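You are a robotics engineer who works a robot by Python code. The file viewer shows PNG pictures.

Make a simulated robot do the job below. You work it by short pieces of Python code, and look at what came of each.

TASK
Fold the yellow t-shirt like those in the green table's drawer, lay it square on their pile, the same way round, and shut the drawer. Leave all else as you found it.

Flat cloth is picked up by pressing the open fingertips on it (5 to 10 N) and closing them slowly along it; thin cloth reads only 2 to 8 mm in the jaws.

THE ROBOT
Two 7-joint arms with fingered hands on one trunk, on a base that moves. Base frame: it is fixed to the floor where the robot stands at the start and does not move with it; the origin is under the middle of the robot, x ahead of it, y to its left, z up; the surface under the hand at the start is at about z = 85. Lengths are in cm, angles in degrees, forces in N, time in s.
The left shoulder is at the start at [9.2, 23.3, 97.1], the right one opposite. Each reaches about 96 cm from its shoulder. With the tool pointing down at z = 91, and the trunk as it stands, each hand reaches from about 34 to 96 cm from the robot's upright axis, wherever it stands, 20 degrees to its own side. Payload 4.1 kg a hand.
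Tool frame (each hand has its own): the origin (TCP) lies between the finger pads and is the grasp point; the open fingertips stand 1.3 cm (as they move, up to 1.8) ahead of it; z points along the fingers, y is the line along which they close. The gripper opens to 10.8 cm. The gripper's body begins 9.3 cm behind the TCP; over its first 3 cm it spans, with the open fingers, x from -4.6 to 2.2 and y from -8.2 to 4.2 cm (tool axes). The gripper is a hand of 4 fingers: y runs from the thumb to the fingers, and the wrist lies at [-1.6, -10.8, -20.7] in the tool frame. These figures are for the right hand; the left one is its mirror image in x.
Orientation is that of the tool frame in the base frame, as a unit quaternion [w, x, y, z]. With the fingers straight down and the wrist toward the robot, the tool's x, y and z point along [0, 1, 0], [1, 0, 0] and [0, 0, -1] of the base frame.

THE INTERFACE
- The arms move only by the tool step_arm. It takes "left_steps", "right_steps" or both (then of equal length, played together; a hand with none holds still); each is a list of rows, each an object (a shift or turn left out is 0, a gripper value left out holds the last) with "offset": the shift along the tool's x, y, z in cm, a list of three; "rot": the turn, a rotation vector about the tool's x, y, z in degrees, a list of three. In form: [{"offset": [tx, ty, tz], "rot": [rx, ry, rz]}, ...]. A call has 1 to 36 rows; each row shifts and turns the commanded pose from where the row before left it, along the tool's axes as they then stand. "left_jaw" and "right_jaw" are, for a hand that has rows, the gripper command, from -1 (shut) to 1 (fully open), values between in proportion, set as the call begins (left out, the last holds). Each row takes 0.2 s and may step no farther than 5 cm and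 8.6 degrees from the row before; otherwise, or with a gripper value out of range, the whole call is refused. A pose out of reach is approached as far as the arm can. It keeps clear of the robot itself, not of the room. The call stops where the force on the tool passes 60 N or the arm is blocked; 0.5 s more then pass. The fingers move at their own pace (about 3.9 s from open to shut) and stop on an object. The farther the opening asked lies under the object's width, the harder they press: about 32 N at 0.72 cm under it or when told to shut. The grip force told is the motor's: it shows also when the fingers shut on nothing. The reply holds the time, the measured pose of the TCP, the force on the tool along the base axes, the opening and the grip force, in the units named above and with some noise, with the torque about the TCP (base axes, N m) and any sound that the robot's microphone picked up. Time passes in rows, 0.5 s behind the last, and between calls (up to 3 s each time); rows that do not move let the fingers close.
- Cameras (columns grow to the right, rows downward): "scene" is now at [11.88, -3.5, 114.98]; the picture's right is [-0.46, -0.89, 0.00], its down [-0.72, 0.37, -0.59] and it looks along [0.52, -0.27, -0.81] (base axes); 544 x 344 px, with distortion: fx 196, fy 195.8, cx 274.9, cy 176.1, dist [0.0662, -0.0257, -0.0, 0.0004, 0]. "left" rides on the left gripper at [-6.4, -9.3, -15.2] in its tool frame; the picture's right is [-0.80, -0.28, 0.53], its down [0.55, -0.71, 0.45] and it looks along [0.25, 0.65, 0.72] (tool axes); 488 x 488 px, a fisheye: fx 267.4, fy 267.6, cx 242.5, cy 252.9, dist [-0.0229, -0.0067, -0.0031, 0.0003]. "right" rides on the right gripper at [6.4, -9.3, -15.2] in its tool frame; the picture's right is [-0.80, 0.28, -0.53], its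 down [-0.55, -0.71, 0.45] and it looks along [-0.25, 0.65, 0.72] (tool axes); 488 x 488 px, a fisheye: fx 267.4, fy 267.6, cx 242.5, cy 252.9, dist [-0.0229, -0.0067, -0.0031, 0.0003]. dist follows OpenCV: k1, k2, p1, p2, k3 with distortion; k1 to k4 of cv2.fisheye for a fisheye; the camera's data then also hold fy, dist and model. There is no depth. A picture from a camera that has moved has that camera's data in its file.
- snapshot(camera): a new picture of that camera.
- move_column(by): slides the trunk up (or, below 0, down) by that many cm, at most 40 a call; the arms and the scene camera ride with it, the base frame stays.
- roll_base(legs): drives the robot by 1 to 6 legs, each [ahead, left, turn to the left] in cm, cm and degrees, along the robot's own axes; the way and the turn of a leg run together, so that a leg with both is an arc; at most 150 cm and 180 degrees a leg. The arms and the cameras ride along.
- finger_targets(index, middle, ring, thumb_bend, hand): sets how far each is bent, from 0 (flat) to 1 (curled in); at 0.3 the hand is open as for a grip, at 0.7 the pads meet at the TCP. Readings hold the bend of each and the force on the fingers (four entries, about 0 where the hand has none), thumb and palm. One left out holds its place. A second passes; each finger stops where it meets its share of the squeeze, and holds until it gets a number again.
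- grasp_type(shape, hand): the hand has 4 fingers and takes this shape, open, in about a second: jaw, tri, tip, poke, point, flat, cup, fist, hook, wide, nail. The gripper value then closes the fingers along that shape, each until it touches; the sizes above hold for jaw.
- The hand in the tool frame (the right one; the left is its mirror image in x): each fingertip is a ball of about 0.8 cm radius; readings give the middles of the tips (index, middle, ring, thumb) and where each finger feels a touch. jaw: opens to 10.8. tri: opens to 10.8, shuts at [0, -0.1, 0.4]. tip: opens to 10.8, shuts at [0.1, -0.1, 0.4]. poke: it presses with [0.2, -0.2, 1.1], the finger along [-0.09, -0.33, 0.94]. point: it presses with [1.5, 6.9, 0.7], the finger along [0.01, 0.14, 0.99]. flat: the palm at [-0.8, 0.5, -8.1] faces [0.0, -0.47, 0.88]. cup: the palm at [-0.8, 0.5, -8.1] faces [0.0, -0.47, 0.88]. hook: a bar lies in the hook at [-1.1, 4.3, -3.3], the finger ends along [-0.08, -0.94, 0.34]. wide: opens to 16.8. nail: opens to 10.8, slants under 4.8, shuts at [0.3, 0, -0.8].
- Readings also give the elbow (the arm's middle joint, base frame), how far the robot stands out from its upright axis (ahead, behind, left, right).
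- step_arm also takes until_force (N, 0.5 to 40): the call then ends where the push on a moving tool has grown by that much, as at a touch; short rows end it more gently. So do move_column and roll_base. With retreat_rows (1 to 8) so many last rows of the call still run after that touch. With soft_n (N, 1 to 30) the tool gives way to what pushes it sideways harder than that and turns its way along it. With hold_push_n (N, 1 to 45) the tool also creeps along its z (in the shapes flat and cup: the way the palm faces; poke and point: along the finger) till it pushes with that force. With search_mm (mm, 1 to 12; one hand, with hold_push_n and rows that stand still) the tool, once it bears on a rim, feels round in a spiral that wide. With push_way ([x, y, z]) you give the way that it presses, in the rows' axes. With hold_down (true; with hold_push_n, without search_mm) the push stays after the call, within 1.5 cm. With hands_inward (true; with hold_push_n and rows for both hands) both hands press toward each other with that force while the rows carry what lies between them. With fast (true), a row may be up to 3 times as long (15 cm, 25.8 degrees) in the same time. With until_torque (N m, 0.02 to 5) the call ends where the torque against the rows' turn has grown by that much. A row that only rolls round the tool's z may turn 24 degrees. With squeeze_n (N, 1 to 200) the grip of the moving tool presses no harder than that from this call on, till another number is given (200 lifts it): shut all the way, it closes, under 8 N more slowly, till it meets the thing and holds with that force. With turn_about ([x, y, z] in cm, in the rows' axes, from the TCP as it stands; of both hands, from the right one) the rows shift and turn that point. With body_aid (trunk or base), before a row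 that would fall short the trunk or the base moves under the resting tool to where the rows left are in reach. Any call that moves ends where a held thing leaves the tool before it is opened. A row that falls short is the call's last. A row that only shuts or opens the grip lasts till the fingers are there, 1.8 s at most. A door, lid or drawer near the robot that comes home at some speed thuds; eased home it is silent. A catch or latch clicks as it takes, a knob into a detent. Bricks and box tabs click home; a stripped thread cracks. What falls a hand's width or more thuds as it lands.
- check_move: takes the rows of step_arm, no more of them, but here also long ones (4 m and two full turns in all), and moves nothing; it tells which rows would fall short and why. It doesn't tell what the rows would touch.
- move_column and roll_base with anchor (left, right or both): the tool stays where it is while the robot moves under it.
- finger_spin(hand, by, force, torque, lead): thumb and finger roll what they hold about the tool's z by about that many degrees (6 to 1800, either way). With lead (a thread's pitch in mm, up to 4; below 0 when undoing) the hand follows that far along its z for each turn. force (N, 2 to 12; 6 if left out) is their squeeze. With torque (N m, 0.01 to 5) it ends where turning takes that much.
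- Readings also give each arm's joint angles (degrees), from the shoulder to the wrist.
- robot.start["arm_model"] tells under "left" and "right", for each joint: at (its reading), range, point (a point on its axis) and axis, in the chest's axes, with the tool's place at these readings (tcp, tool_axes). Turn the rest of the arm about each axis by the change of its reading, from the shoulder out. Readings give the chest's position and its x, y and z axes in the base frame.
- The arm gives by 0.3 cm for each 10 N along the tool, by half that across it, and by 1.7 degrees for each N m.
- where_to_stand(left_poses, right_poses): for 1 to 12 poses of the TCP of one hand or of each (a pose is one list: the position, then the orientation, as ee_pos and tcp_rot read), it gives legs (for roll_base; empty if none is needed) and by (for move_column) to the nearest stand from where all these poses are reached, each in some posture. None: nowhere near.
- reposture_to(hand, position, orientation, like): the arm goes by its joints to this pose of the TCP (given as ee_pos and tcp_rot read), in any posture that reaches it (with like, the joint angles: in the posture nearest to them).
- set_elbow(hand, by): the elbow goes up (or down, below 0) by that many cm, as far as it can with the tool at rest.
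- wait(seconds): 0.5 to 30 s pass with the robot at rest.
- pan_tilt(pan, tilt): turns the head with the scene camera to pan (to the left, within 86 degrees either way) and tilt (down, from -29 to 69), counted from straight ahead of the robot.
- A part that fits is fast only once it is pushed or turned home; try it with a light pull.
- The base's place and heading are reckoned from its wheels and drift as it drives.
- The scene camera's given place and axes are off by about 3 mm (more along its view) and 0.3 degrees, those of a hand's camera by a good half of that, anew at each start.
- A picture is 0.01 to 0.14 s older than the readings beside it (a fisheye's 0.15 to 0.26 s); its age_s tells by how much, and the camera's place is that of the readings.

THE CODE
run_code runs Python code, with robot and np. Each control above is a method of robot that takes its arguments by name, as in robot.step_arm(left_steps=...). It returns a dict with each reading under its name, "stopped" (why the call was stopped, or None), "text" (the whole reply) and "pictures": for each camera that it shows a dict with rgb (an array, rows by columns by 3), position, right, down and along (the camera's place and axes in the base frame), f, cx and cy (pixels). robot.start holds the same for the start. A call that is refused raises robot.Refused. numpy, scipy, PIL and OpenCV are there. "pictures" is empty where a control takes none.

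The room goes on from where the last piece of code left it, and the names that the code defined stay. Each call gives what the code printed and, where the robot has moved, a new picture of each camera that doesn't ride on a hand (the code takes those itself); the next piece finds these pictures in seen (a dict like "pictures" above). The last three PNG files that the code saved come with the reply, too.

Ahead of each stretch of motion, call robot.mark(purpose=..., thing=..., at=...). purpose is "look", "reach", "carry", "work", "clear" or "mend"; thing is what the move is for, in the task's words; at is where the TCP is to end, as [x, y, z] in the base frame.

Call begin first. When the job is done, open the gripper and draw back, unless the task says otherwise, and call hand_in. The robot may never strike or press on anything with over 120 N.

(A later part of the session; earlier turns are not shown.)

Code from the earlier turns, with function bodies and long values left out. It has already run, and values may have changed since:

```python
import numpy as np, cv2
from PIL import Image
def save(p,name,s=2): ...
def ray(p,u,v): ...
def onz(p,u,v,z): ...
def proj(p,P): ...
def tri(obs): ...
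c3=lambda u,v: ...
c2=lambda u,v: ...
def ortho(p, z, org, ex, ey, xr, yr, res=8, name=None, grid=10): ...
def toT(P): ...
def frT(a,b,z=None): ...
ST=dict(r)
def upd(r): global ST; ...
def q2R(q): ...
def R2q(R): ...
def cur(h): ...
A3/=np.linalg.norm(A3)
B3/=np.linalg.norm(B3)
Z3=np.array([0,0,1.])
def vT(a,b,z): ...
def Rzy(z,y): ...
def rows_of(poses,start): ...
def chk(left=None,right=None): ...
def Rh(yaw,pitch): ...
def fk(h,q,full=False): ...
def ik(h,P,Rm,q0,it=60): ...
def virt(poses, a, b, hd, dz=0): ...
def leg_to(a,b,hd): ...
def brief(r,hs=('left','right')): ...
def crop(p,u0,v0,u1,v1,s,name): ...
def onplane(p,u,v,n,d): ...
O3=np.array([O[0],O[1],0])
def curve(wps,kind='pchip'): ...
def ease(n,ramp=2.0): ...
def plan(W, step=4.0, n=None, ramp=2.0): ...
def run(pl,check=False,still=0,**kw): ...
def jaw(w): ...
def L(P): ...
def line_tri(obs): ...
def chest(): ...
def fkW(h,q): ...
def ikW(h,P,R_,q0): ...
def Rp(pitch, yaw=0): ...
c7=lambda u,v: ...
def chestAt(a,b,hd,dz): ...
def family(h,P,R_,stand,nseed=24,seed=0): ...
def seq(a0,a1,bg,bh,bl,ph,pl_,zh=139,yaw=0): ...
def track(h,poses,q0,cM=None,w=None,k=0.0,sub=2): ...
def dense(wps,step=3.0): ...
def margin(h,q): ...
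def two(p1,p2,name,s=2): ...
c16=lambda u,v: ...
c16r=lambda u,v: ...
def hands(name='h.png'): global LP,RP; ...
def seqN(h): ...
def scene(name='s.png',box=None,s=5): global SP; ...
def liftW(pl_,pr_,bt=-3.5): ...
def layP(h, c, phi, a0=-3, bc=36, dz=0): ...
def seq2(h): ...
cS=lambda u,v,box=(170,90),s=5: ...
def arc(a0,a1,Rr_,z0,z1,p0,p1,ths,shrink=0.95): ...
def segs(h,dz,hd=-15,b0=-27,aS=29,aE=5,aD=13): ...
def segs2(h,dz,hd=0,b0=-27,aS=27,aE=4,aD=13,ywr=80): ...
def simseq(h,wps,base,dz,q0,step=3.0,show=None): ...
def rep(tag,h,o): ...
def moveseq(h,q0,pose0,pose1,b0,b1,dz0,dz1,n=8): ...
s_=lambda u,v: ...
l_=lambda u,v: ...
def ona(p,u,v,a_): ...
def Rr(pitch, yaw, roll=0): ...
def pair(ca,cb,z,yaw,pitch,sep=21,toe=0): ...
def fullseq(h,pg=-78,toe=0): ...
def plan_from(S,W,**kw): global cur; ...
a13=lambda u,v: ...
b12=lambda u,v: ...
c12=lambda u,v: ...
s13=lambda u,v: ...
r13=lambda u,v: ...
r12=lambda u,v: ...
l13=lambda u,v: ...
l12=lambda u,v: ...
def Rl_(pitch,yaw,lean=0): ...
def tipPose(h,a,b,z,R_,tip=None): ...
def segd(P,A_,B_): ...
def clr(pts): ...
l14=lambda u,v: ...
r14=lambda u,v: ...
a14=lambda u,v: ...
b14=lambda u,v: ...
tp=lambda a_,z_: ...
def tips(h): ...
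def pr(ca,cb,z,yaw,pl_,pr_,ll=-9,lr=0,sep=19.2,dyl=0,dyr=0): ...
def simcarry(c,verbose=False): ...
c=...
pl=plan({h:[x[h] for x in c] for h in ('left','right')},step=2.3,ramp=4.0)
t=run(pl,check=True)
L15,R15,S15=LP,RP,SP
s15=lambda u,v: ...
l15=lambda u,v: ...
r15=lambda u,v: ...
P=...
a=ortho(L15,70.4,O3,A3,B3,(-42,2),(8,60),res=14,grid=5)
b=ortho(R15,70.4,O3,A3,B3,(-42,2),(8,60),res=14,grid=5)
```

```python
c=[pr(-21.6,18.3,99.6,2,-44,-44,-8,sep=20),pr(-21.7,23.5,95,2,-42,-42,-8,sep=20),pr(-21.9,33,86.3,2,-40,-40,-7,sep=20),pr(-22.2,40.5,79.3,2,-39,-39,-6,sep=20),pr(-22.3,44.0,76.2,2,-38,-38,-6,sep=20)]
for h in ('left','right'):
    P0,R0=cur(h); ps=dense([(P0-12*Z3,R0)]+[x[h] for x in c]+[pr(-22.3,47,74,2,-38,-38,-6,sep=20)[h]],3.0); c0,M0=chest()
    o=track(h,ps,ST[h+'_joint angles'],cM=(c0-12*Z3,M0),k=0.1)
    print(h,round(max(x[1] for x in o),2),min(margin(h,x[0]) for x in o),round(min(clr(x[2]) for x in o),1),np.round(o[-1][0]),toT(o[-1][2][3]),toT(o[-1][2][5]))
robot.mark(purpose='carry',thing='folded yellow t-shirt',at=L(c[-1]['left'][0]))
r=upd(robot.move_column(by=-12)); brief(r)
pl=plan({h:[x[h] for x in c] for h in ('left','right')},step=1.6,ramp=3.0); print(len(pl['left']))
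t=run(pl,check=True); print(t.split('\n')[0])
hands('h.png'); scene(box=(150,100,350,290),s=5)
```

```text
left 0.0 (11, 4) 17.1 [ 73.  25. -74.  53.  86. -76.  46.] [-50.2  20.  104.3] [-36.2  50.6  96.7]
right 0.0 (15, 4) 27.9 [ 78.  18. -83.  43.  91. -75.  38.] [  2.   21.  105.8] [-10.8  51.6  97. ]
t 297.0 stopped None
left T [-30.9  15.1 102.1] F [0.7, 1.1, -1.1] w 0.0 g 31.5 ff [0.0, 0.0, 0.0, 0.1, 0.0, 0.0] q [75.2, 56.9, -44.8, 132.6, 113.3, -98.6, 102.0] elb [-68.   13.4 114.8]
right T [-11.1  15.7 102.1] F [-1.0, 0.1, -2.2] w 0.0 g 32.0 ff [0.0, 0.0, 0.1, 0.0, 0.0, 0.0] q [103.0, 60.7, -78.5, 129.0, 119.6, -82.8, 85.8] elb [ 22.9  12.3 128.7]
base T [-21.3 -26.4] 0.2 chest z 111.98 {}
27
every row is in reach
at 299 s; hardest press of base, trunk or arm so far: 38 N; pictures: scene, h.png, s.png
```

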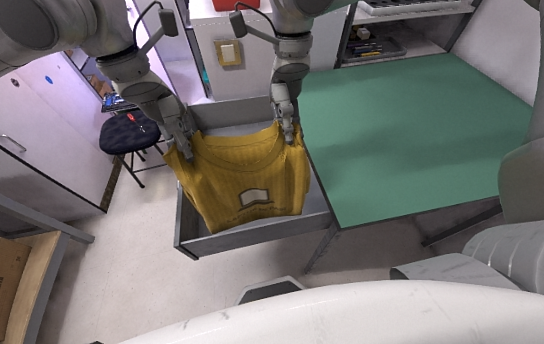

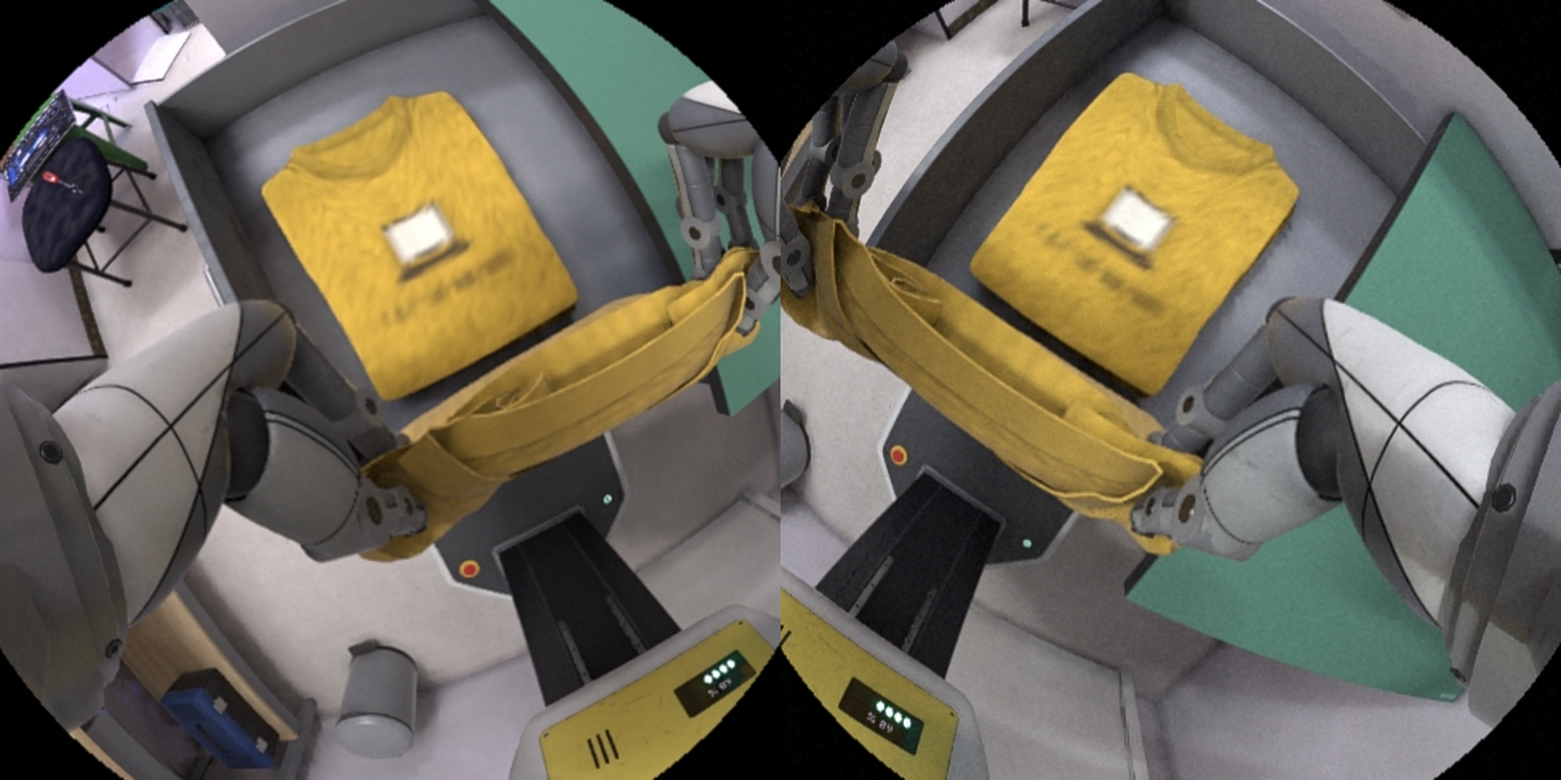

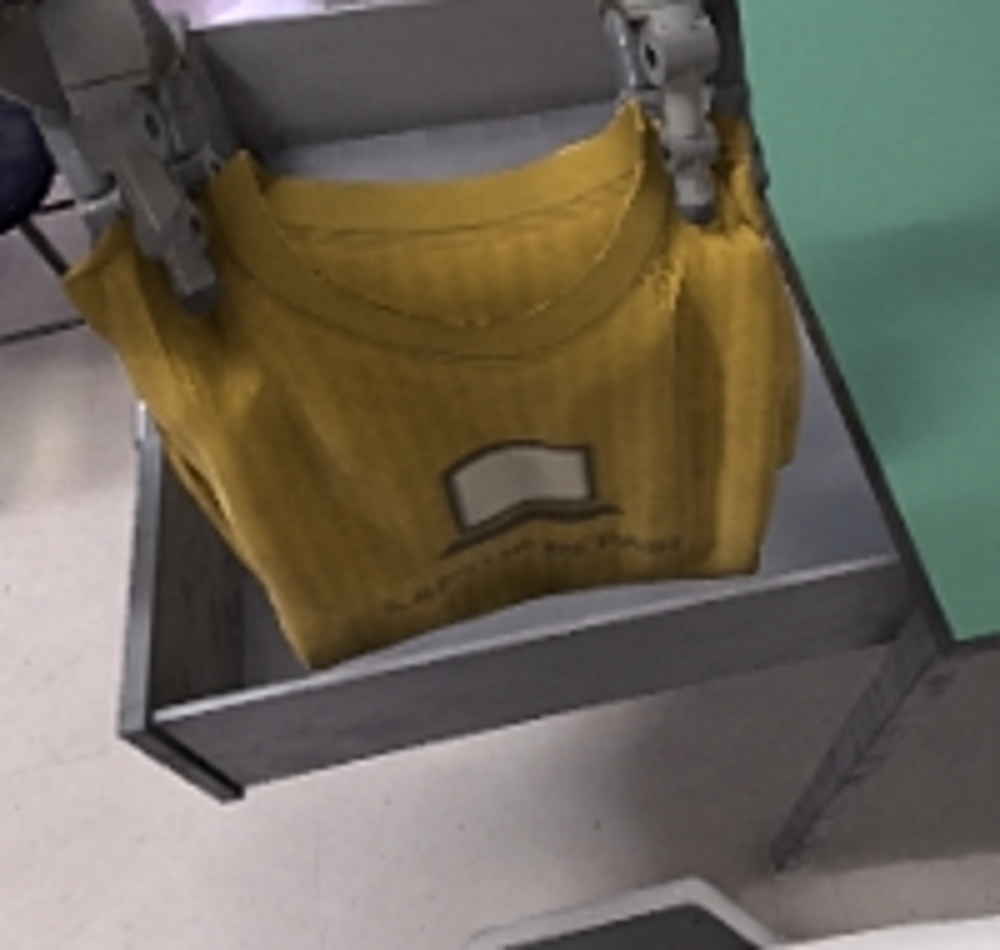

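```python
c=[pr(-21.6,18.3,101.2,2,-44,-44,-8,sep=20),pr(-21.6,19.8,98.2,2,-43,-43,-8,sep=20),pr(-21.7,24,94,2,-42,-42,-8,sep=20),pr(-21.9,33,85.8,2,-40,-40,-7,sep=20),pr(-22.2,40.3,79.1,2,-39,-39,-6,sep=20),pr(-22.3,43.5,76.2,2,-38,-38,-6,sep=20)]
pl=plan({h:[x[h] for x in c] for h in ('left','right')},step=1.5,ramp=3.0); print(len(pl['left']))
t=run(pl,check=True); print(t.split('\n')[0])
if t.startswith('every') and len(pl['left'])<=36:
    robot.mark(purpose='carry',thing='folded yellow t-shirt',at=L(c[-1]['left'][0]))
    r=run(pl); brief(r); hands('h.png'); scene(box=(170,100,330,260),s=6)
    ortho(SP,72,O3,A3,B3,(-42,2),(8,60),res=16,grid=5,name='o.png');
```

```text
29
every row is in reach
t 305.3 stopped None
left T [-32.3  43.1  76. ] F [-1.1, 1.1, 2.1] w 0.0 g 31.8 ff [0.0, 0.0, 0.0, 0.1, 0.1, 0.1] q [66.5, 31.8, -63.8, 72.0, 76.3, -83.6, 55.5] elb [-55.3  18.  102.2]
right T [-12.2  43.7  76. ] F [-1.5, 0.9, 0.1] w 0.0 g 31.7 ff [0.0, 0.0, 0.1, 0.0, 0.1, 0.1] q [81.2, 28.7, -89.4, 65.8, 94.0, -72.3, 50.1] elb [  8.3  20.9 109.7]
base T [-21.3 -26.4] 0.2 chest z 112.06 {}
at 308 s; hardest press of base, trunk or arm so far: 38 N; pictures: scene, h.png, s.png, o.png
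```

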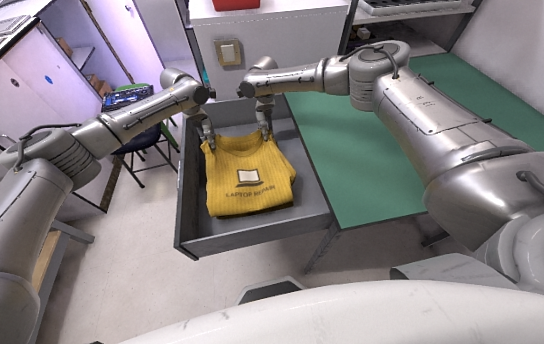

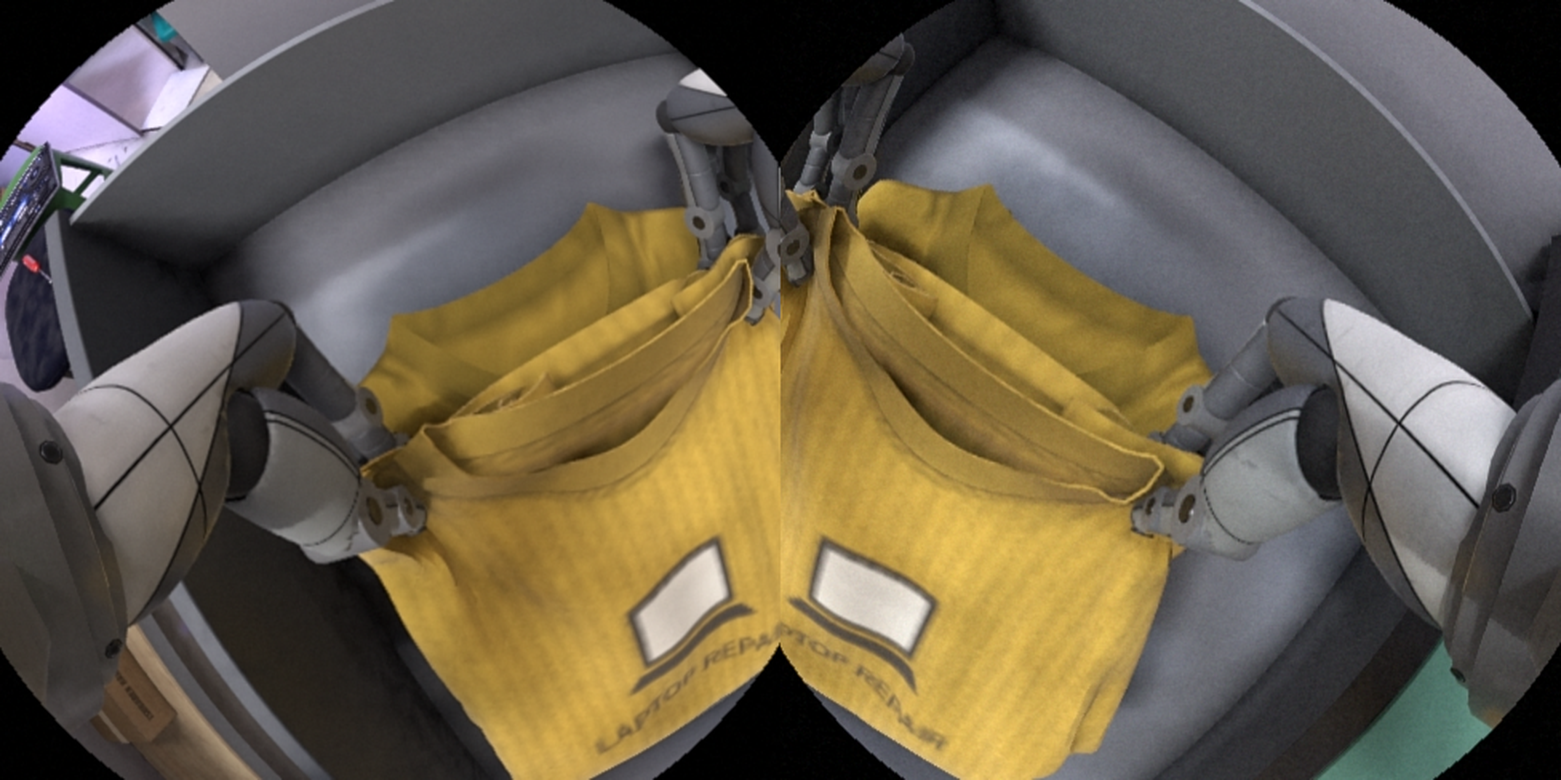

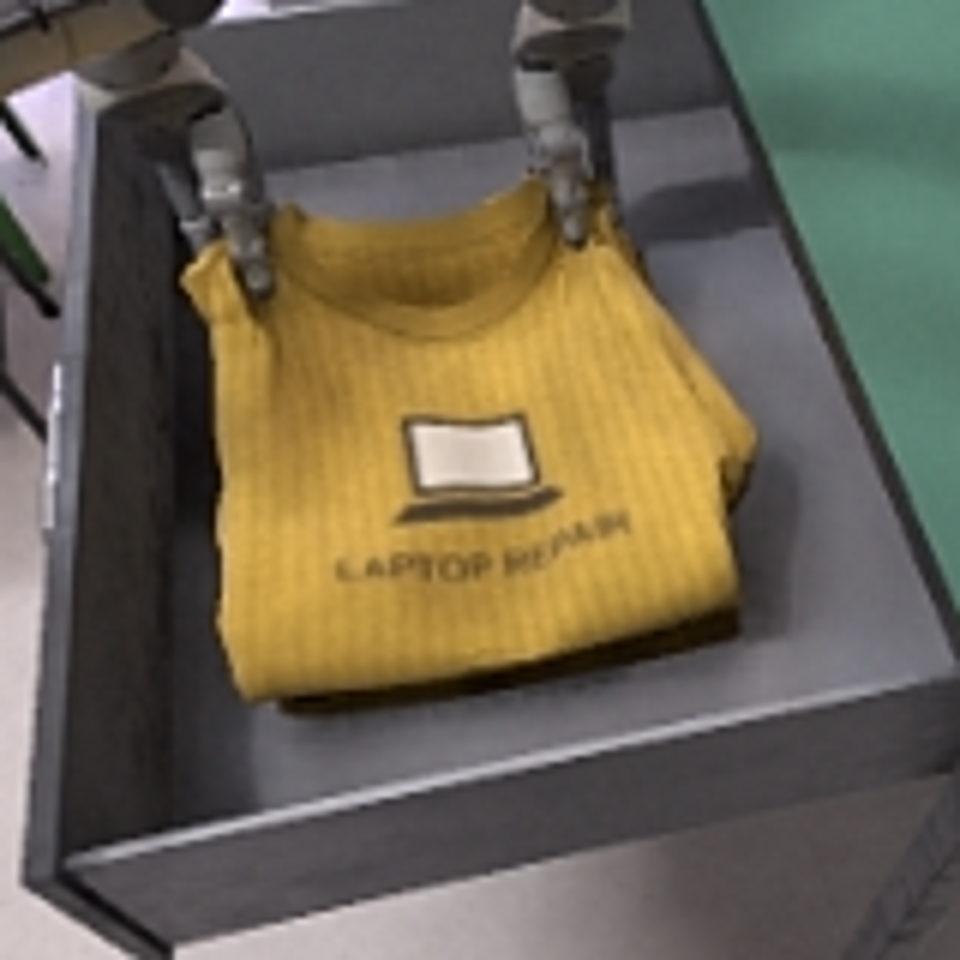

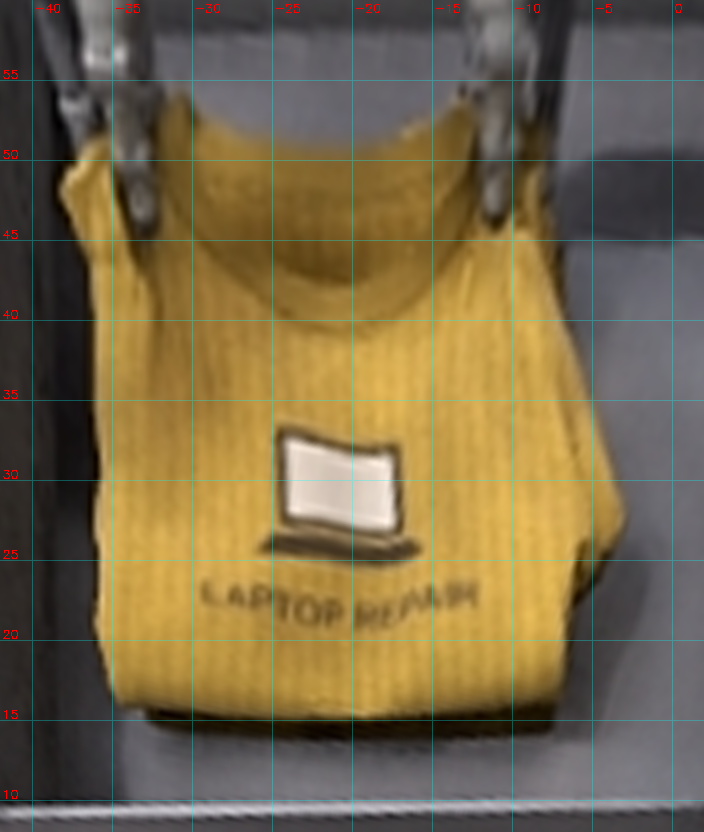

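```python
L16,R16,S16=LP,RP,SP
crop(R16,130,310,290,488,6,'a.png'); crop(S16,260,135,310,215,12,'b.png'); crop(L16,200,320,400,488,5,'c.png')
s16=lambda u,v:(S16,*cS(u,v,(170,100),6)); l16=lambda u,v:(L16,*c16(u,v)); r16=lambda u,v:(R16,*c16r(u,v))
P={'logo TL':[s16(403,416),l16(628,616),r16(822,538)],'logo TR':[s16(526,414),l16(717,538),r16(936,603)],'logo BL':[s16(414,493),l16(648,668),r16(808,598)],'logo BR':[s16(541,487),l16(735,600),r16(916,657)],'bulge':[s16(757,440),r16(1097,752)]}
for k,v in P.items():
    X,e=tri(v); print(k,toT(X),e)
for k,v in {'pile tipL':[l16(392,316),r16(992,185),l15(314,180)],'pile tipR':[l16(588,203),r16(1192,317),r15(1243,172)]}.items():
    X,e=tri(v); print(k,toT(X),e)
```

```text
logo TL [-24.7  31.   75.1] [0.4, 0.29, 0.11]
logo TR [-17.5  30.9  73.3] [0.56, 0.36, 0.22]
logo BL [-24.6  25.7  74.6] [0.28, 0.17, 0.12]
logo BR [-17.2  25.5  73.1] [0.25, 0.35, 0.24]
bulge [-3.8 25.6 74.2] [0.07, 0.07]
pile tipL [-29.5  51.7  69. ] [0.18, 0.14, 0.1]
pile tipR [-14.8  52.3  69.9] [0.32, 0.16, 0.18]
at 308 s; hardest press of base, trunk or arm so far: 38 N; pictures: a.png, b.png, c.png
```

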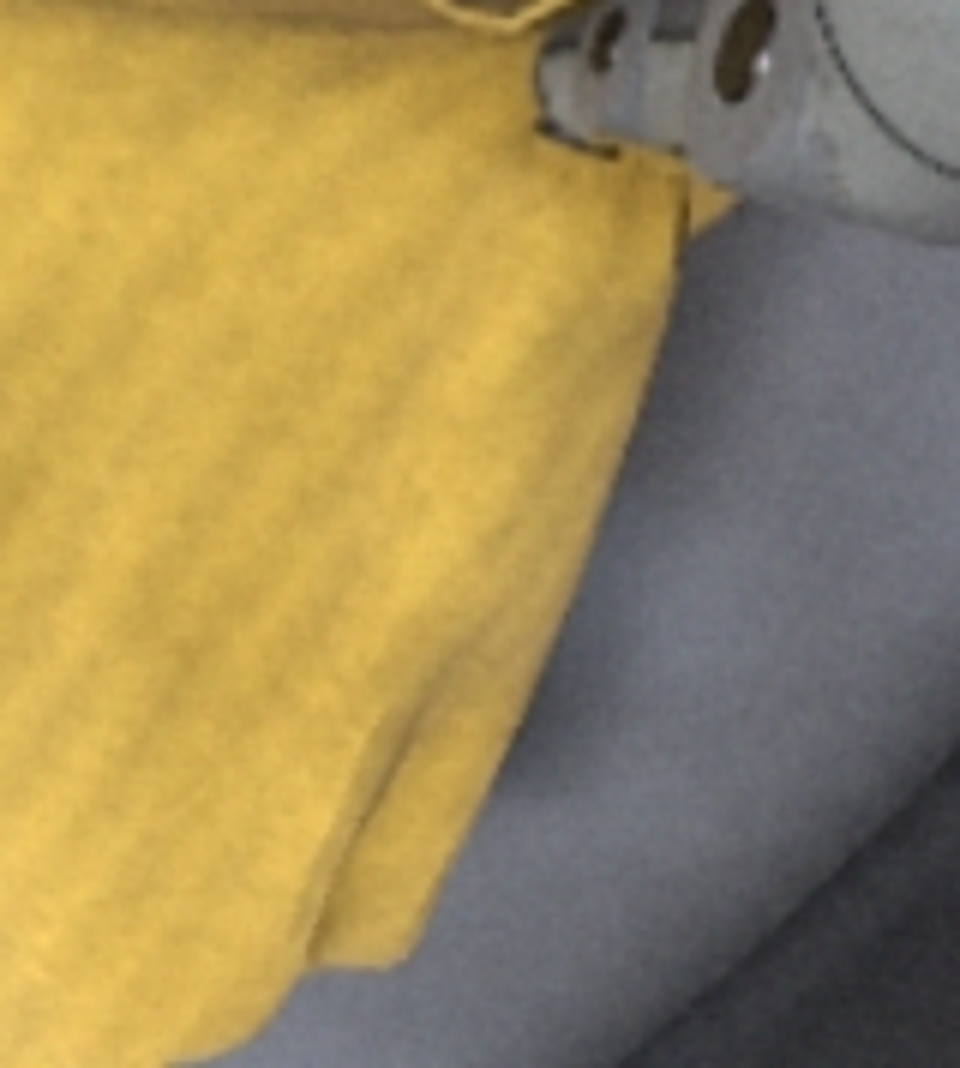

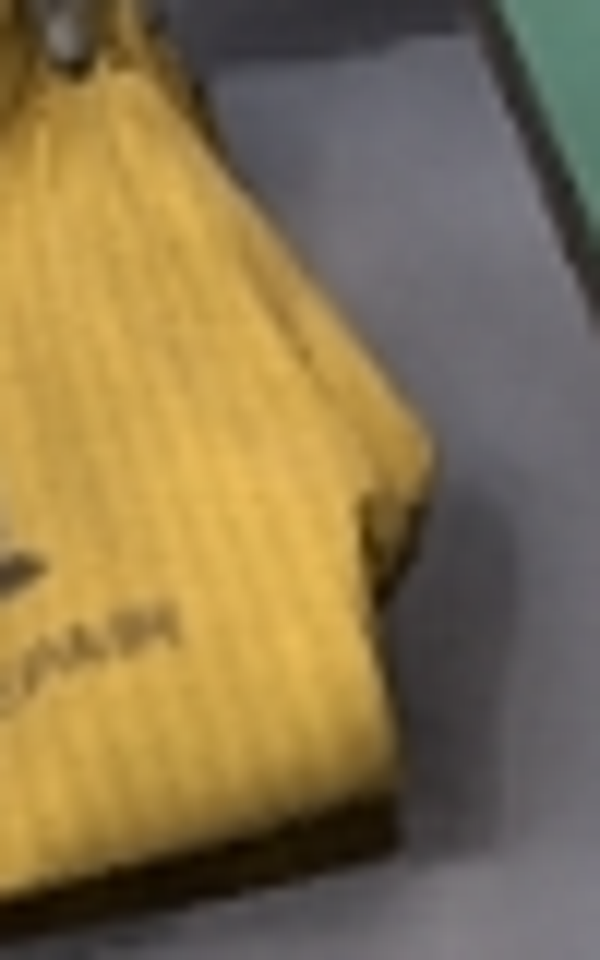

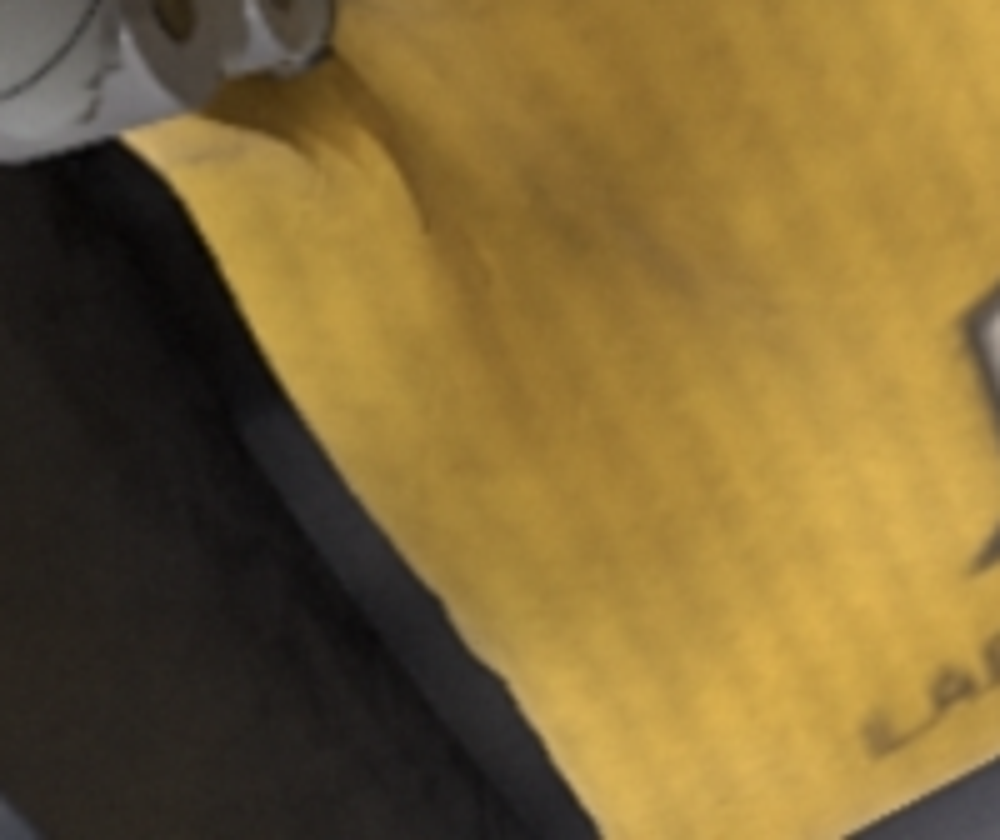

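```python
c=[pr(-22.35,45,74.9,2,-39,-39,-6,sep=20),pr(-22.4,46.0,74.1,2,-40,-40,-6,sep=20)]
pl=plan({h:[x[h] for x in c] for h in ('left','right')},step=0.7)
t=run(pl,check=True); print(len(pl['left']),t.split('\n')[0])
if t.startswith('every'):
    robot.mark(purpose='carry',thing='folded yellow t-shirt',at=L(c[-1]['left'][0]))
    r=run(pl); brief(r); hands('h.png'); scene(box=(170,100,330,260),s=6)
    ortho(SP,72,O3,A3,B3,(-42,2),(8,60),res=16,grid=5,name='o.png');
    print('far wall',[toT(onz(RP,*c16r(*uv),z_)).tolist() for uv in ((1300,40),(1500,275)) for z_ in (81,82)])
```

```text
7 every row is in reach
t 314.1 stopped None
left T [-32.3  45.7  74.2] F [-2.2, 0.9, 2.2] w 0.0 g 31.4 ff [0.0, 0.0, 0.0, 0.0, 0.0, 0.0] q [68.7, 25.2, -64.3, 56.1, 78.0, -82.8, 46.6] elb [-50.8  19.1 102.1]
right T [-12.4  46.4  74.1] F [0.3, 1.0, -0.8] w 0.0 g 32.2 ff [0.0, 0.0, 0.0, 0.0, 0.0, 0.0] q [79.9, 20.4, -87.7, 48.0, 95.5, -74.4, 40.3] elb [  3.3  21.1 107.2]
base T [-21.3 -26.4] 0.2 chest z 112.06 {}
far wall [[-20.4, 63.3, 81.0], [-20.3, 62.0, 82.0], [-7.3, 62.9, 81.0], [-8.4, 61.6, 82.0]]
at 317 s; hardest press of base, trunk or arm so far: 38 N; pictures: scene, h.png, s.png, o.png
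```

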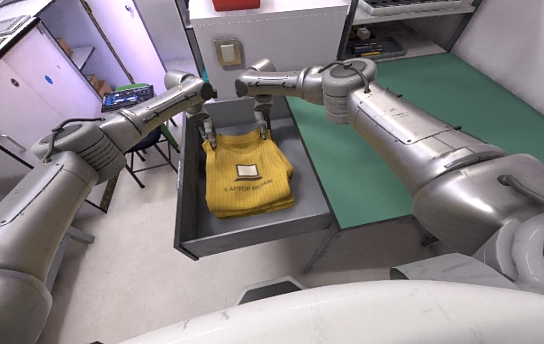

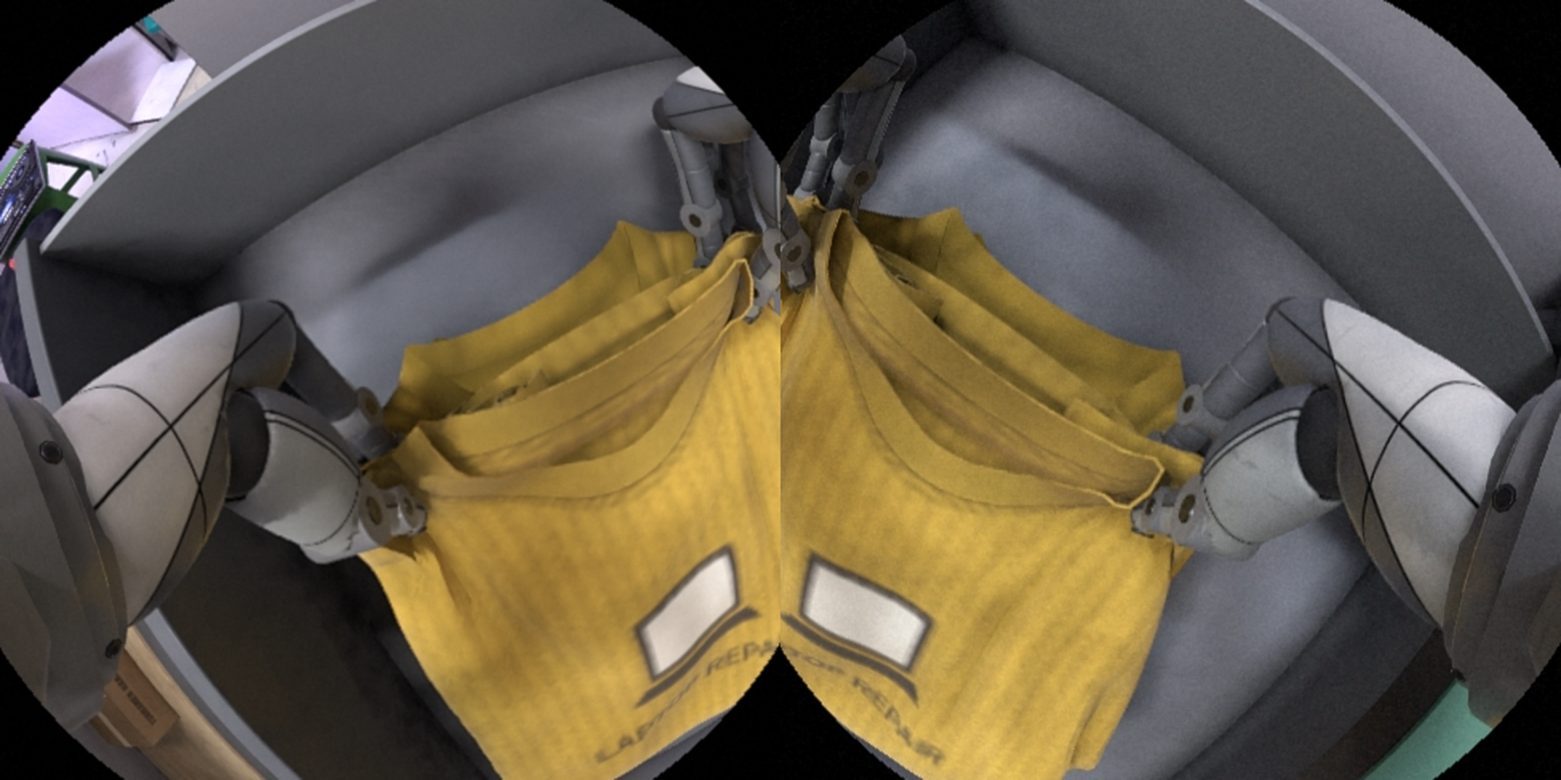

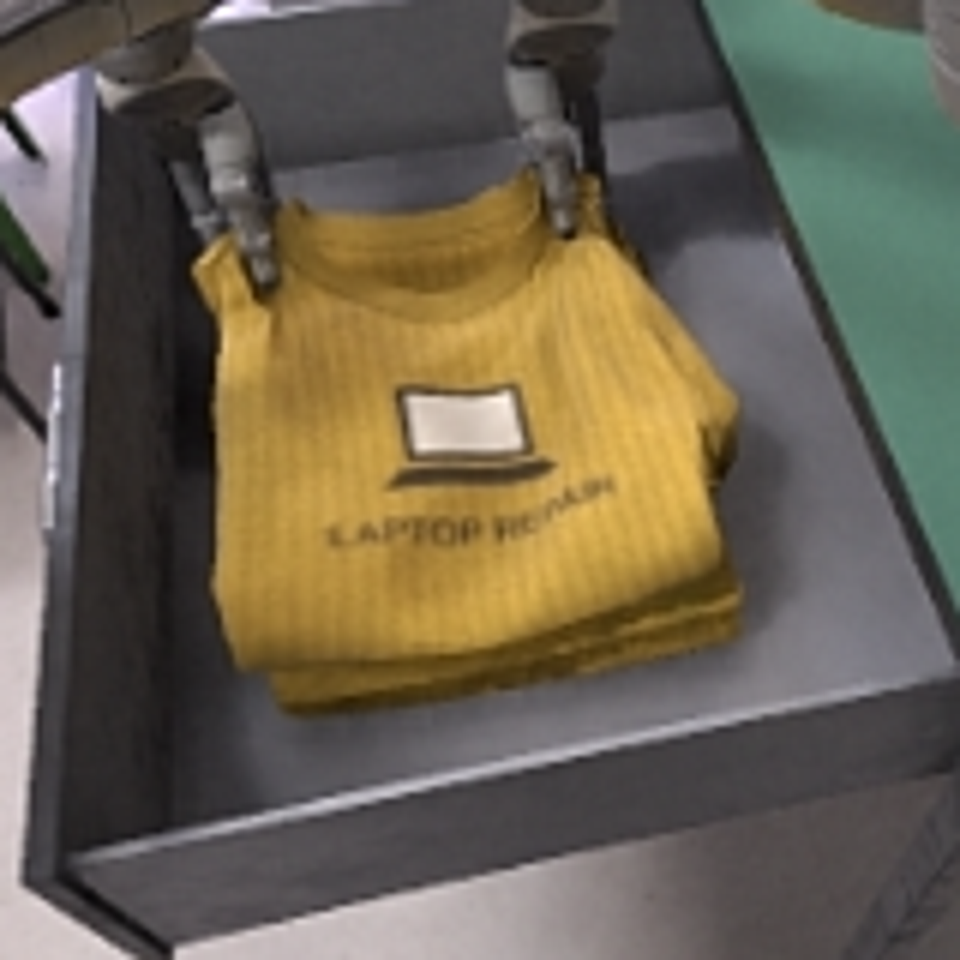

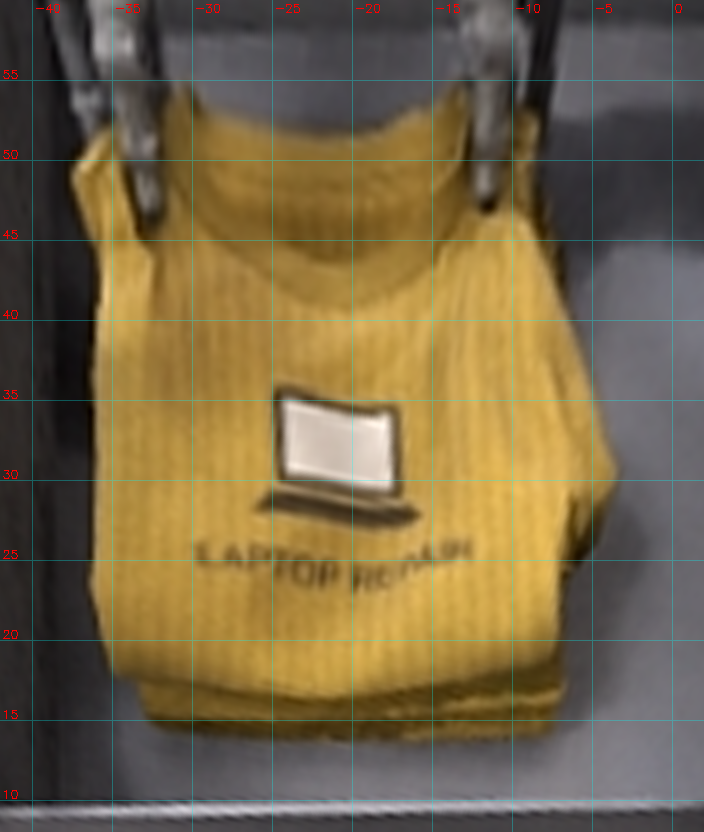

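```python
S0_={h:cur(h) for h in ('left','right')}
first={h:[(S0_[h][0]+vT(0,0.1*i,0.03*i),S0_[h][1]) for i in range(1,7)] for h in S0_}
c=[pr(-22.4,48.8,74.6,2,-37,-37,-6,sep=20),pr(-22.4,50.8,76.5,2,-31,-31,-6,sep=20),pr(-22.2,50.8,81,2,-26,-26,-7,sep=20.5),pr(-20,45,90,2,-20,-20,-8,sep=22)]
p2=plan_from({h:first[h][-1] for h in first},{h:[x[h] for x in c] for h in first},step=1.6)
pl={h:first[h]+p2[h] for h in first}
t=run(pl,check=True); print(len(pl['left']),t.split('\n')[0])
if t.startswith('every') and len(pl['left'])<=36:
    robot.mark(purpose='clear',thing='folded yellow t-shirt',at=L(c[-1]['left'][0]))
    r=run(pl,left_jaw=jaw(4.2),right_jaw=jaw(4.2)); brief(r); hands('h.png'); scene(box=(170,100,330,260),s=6)
    ortho(SP,72,O3,A3,B3,(-42,2),(8,60),res=16,grid=5,name='o.png');
```

```text
23 every row is in reach
t 326.0 stopped None
left T [-31.   44.6  89.9] F [0.8, -1.0, 1.0] w 4.32 g 0.2 ff [0.0, 0.1, 0.1, 0.0, 0.0, 0.1] q [71.6, 41.7, -60.1, 93.6, 68.6, -83.7, 69.1] elb [-60.3  17.6 108.1]
right T [-9.1 45.4 90.1] F [0.7, -0.6, -2.3] w 4.35 g 0.0 ff [0.0, 0.1, 0.0, 0.0, 0.0, 0.1] q [91.9, 46.1, -90.8, 91.5, 83.9, -66.9, 65.0] elb [ 16.8  18.3 120. ]
base T [-21.3 -26.4] 0.2 chest z 112.13 {}
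at 326 s; hardest press of base, trunk or arm so far: 38 N; pictures: scene, h.png, s.png, o.png
```

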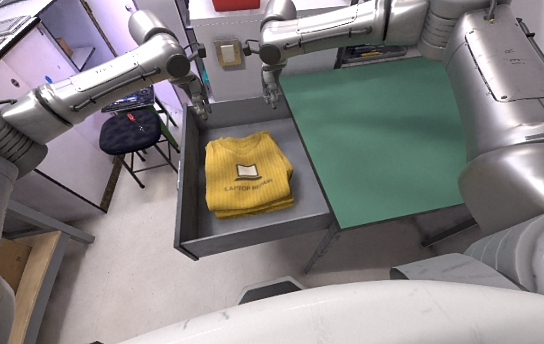

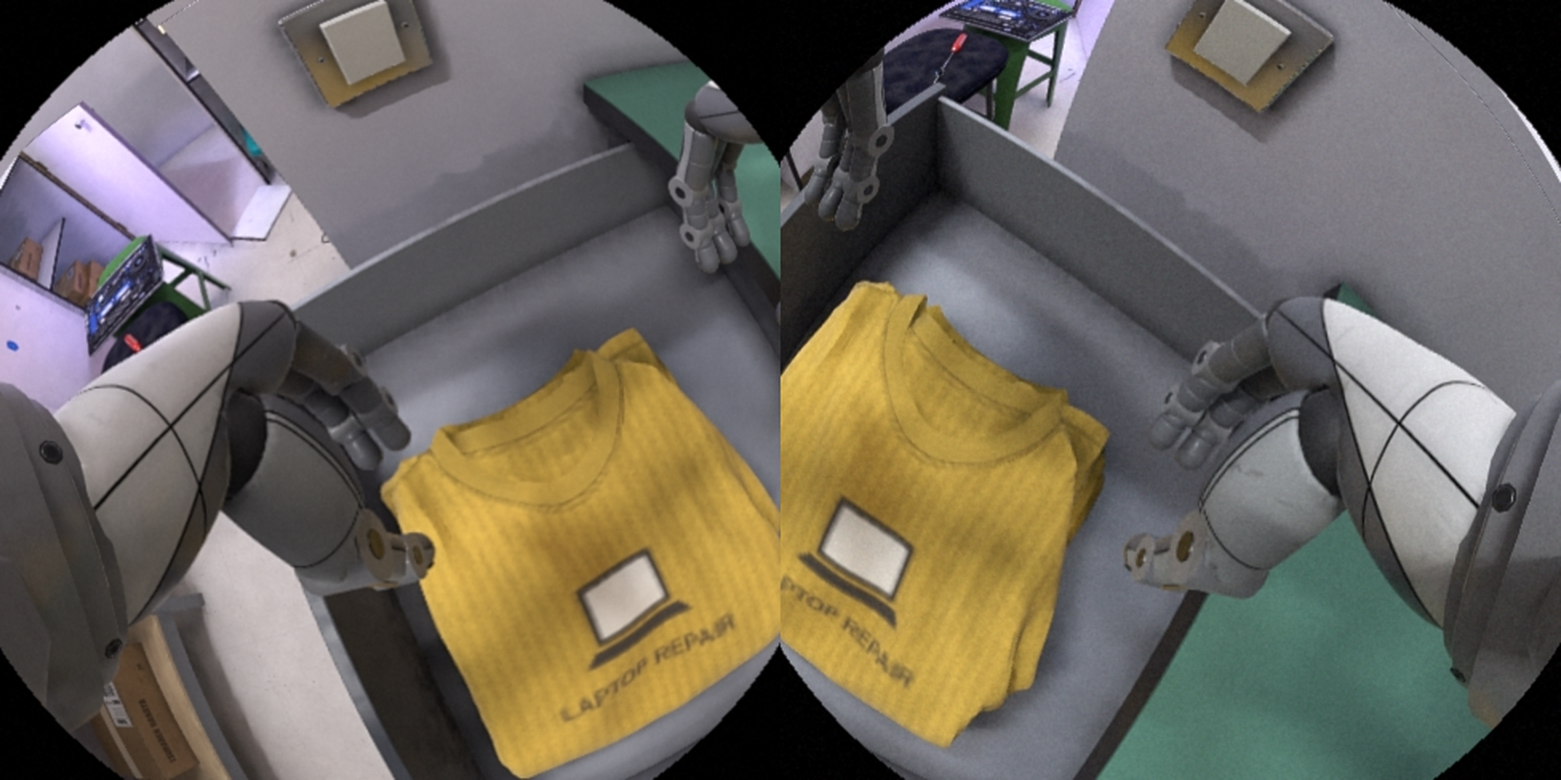

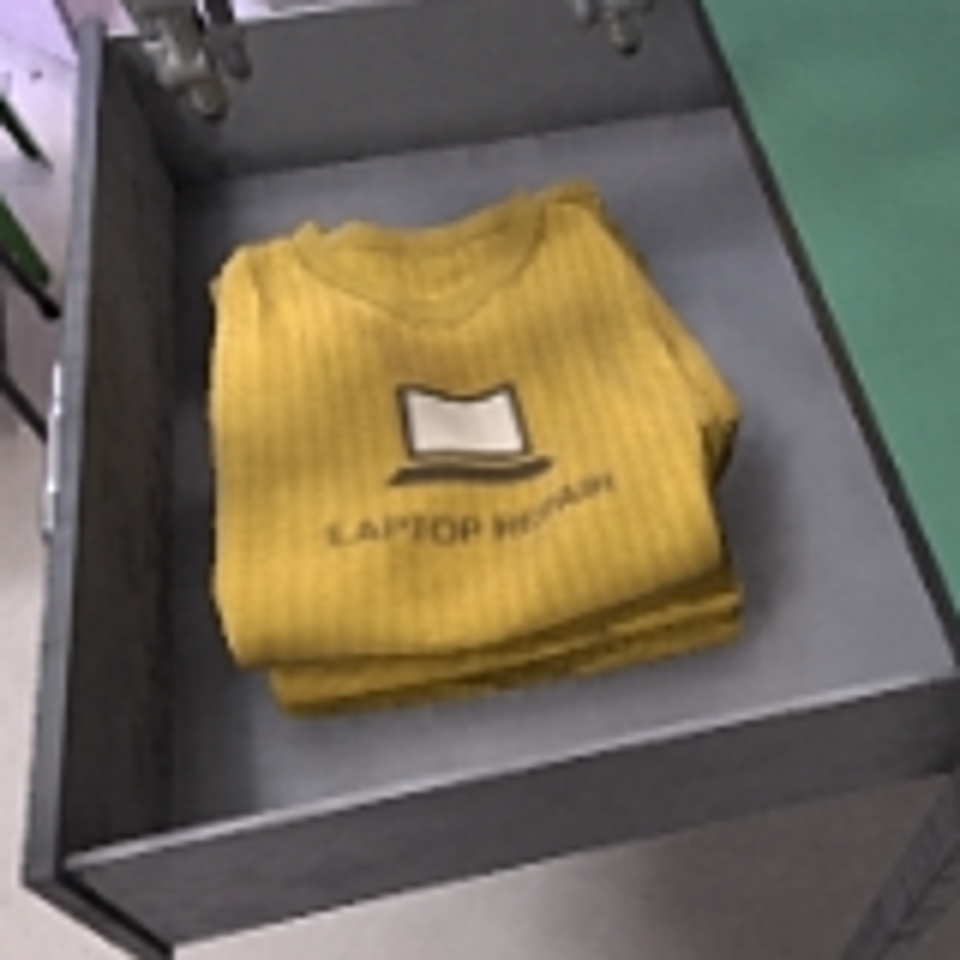

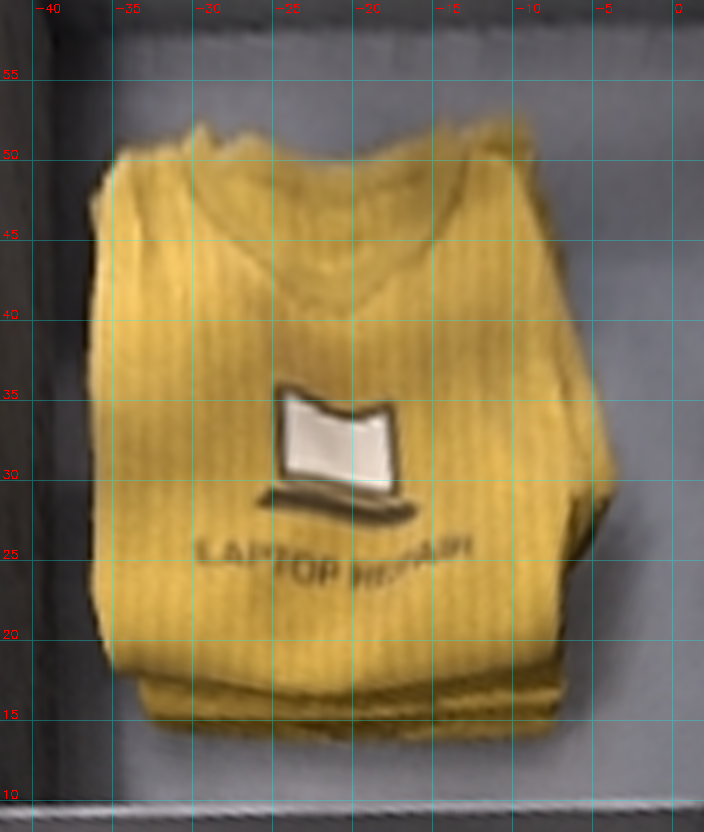

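```python
L17,R17,S17=LP,RP,SP
s17=lambda u,v:(S17,*cS(u,v,(170,100),6)); l17=lambda u,v:(L17,*c16(u,v)); r17=lambda u,v:(R17,*c16r(u,v))
P={'logo TL':[s17(395,385),l17(573,585),r17(843,494)],'logo TR':[s17(517,383),l17(644,549),r17(916,546)],'logo BL':[s17(408,456),l17(600,646),r17(817,553)],'logo BR':[s17(530,456),l17(670,598),r17(896,604)],
'bulge tip':[s17(740,415),r17(1030,688)],'bulge root':[s17(701,427),r17(1008,692)],'bulge low':[s17(715,487),r17(985,712)],'fold right':[s17(724,560),r17(950,745)],'fold left':[s17(240,664),l17(520,778)],
'tipL':[s17(308,221),l17(439,427),r17(921,294)],'tipR':[s17(520,192),l17(590,352),r17(1066,391)],'hem R':[s17(592,181),l17(636,328),r17(1108,433)],'sh L':[s17(238,248),l17(402,463),r17(862,283)]}
for k,v in P.items():
    X,e=tri(v); print(k,toT(X),e)
crop(R17,80,300,220,480,6,'a.png'); crop(S17,262,140,306,212,13,'b.png')
ortho(R17,73.5,O3,A3,B3,(-42,2),(8,60),res=16,grid=5,name='o.png');
print(ST['left_bend'],ST['left_fingertips'])
```

```text
logo TL [-24.9  34.   74.6] [0.28, 0.25, 0.23]
logo TR [-17.9  33.7  73. ] [0.72, 0.55, 0.22]
logo BL [-24.6  28.3  74.8] [0.31, 0.26, 0.08]
logo BR [-17.4  28.2  72.6] [0.2, 0.33, 0.13]
bulge tip [-4.2 28.  73.7] [0.15, 0.15]
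bulge root [-6.4 27.1 74.6] [0.37, 0.37]
bulge low [-6.6 23.5 73.3] [0.13, 0.13]
fold right [-7.7 18.2 73.8] [0.11, 0.11]
fold left [-34.9  17.5  73.6] [0.42, 0.42]
tipL [-29.5  50.4  73.9] [0.29, 0.09, 0.28]
tipR [-14.6  51.   73.1] [0.25, 0.55, 0.48]
hem R [-9.6 50.4 73.6] [0.46, 0.28, 0.25]
sh L [-33.9  48.2  74.8] [0.46, 0.93, 0.81]
[0.54, 0.54, 0.54, 0.54] [[-0.82, 2.89, 0.4], [0.83, 2.95, 0.35], [2.79, 2.91, 0.03], [0.18, -2.8, 0.32]]
at 326 s; hardest press of base, trunk or arm so far: 38 N; pictures: a.png, b.png, o.png
```

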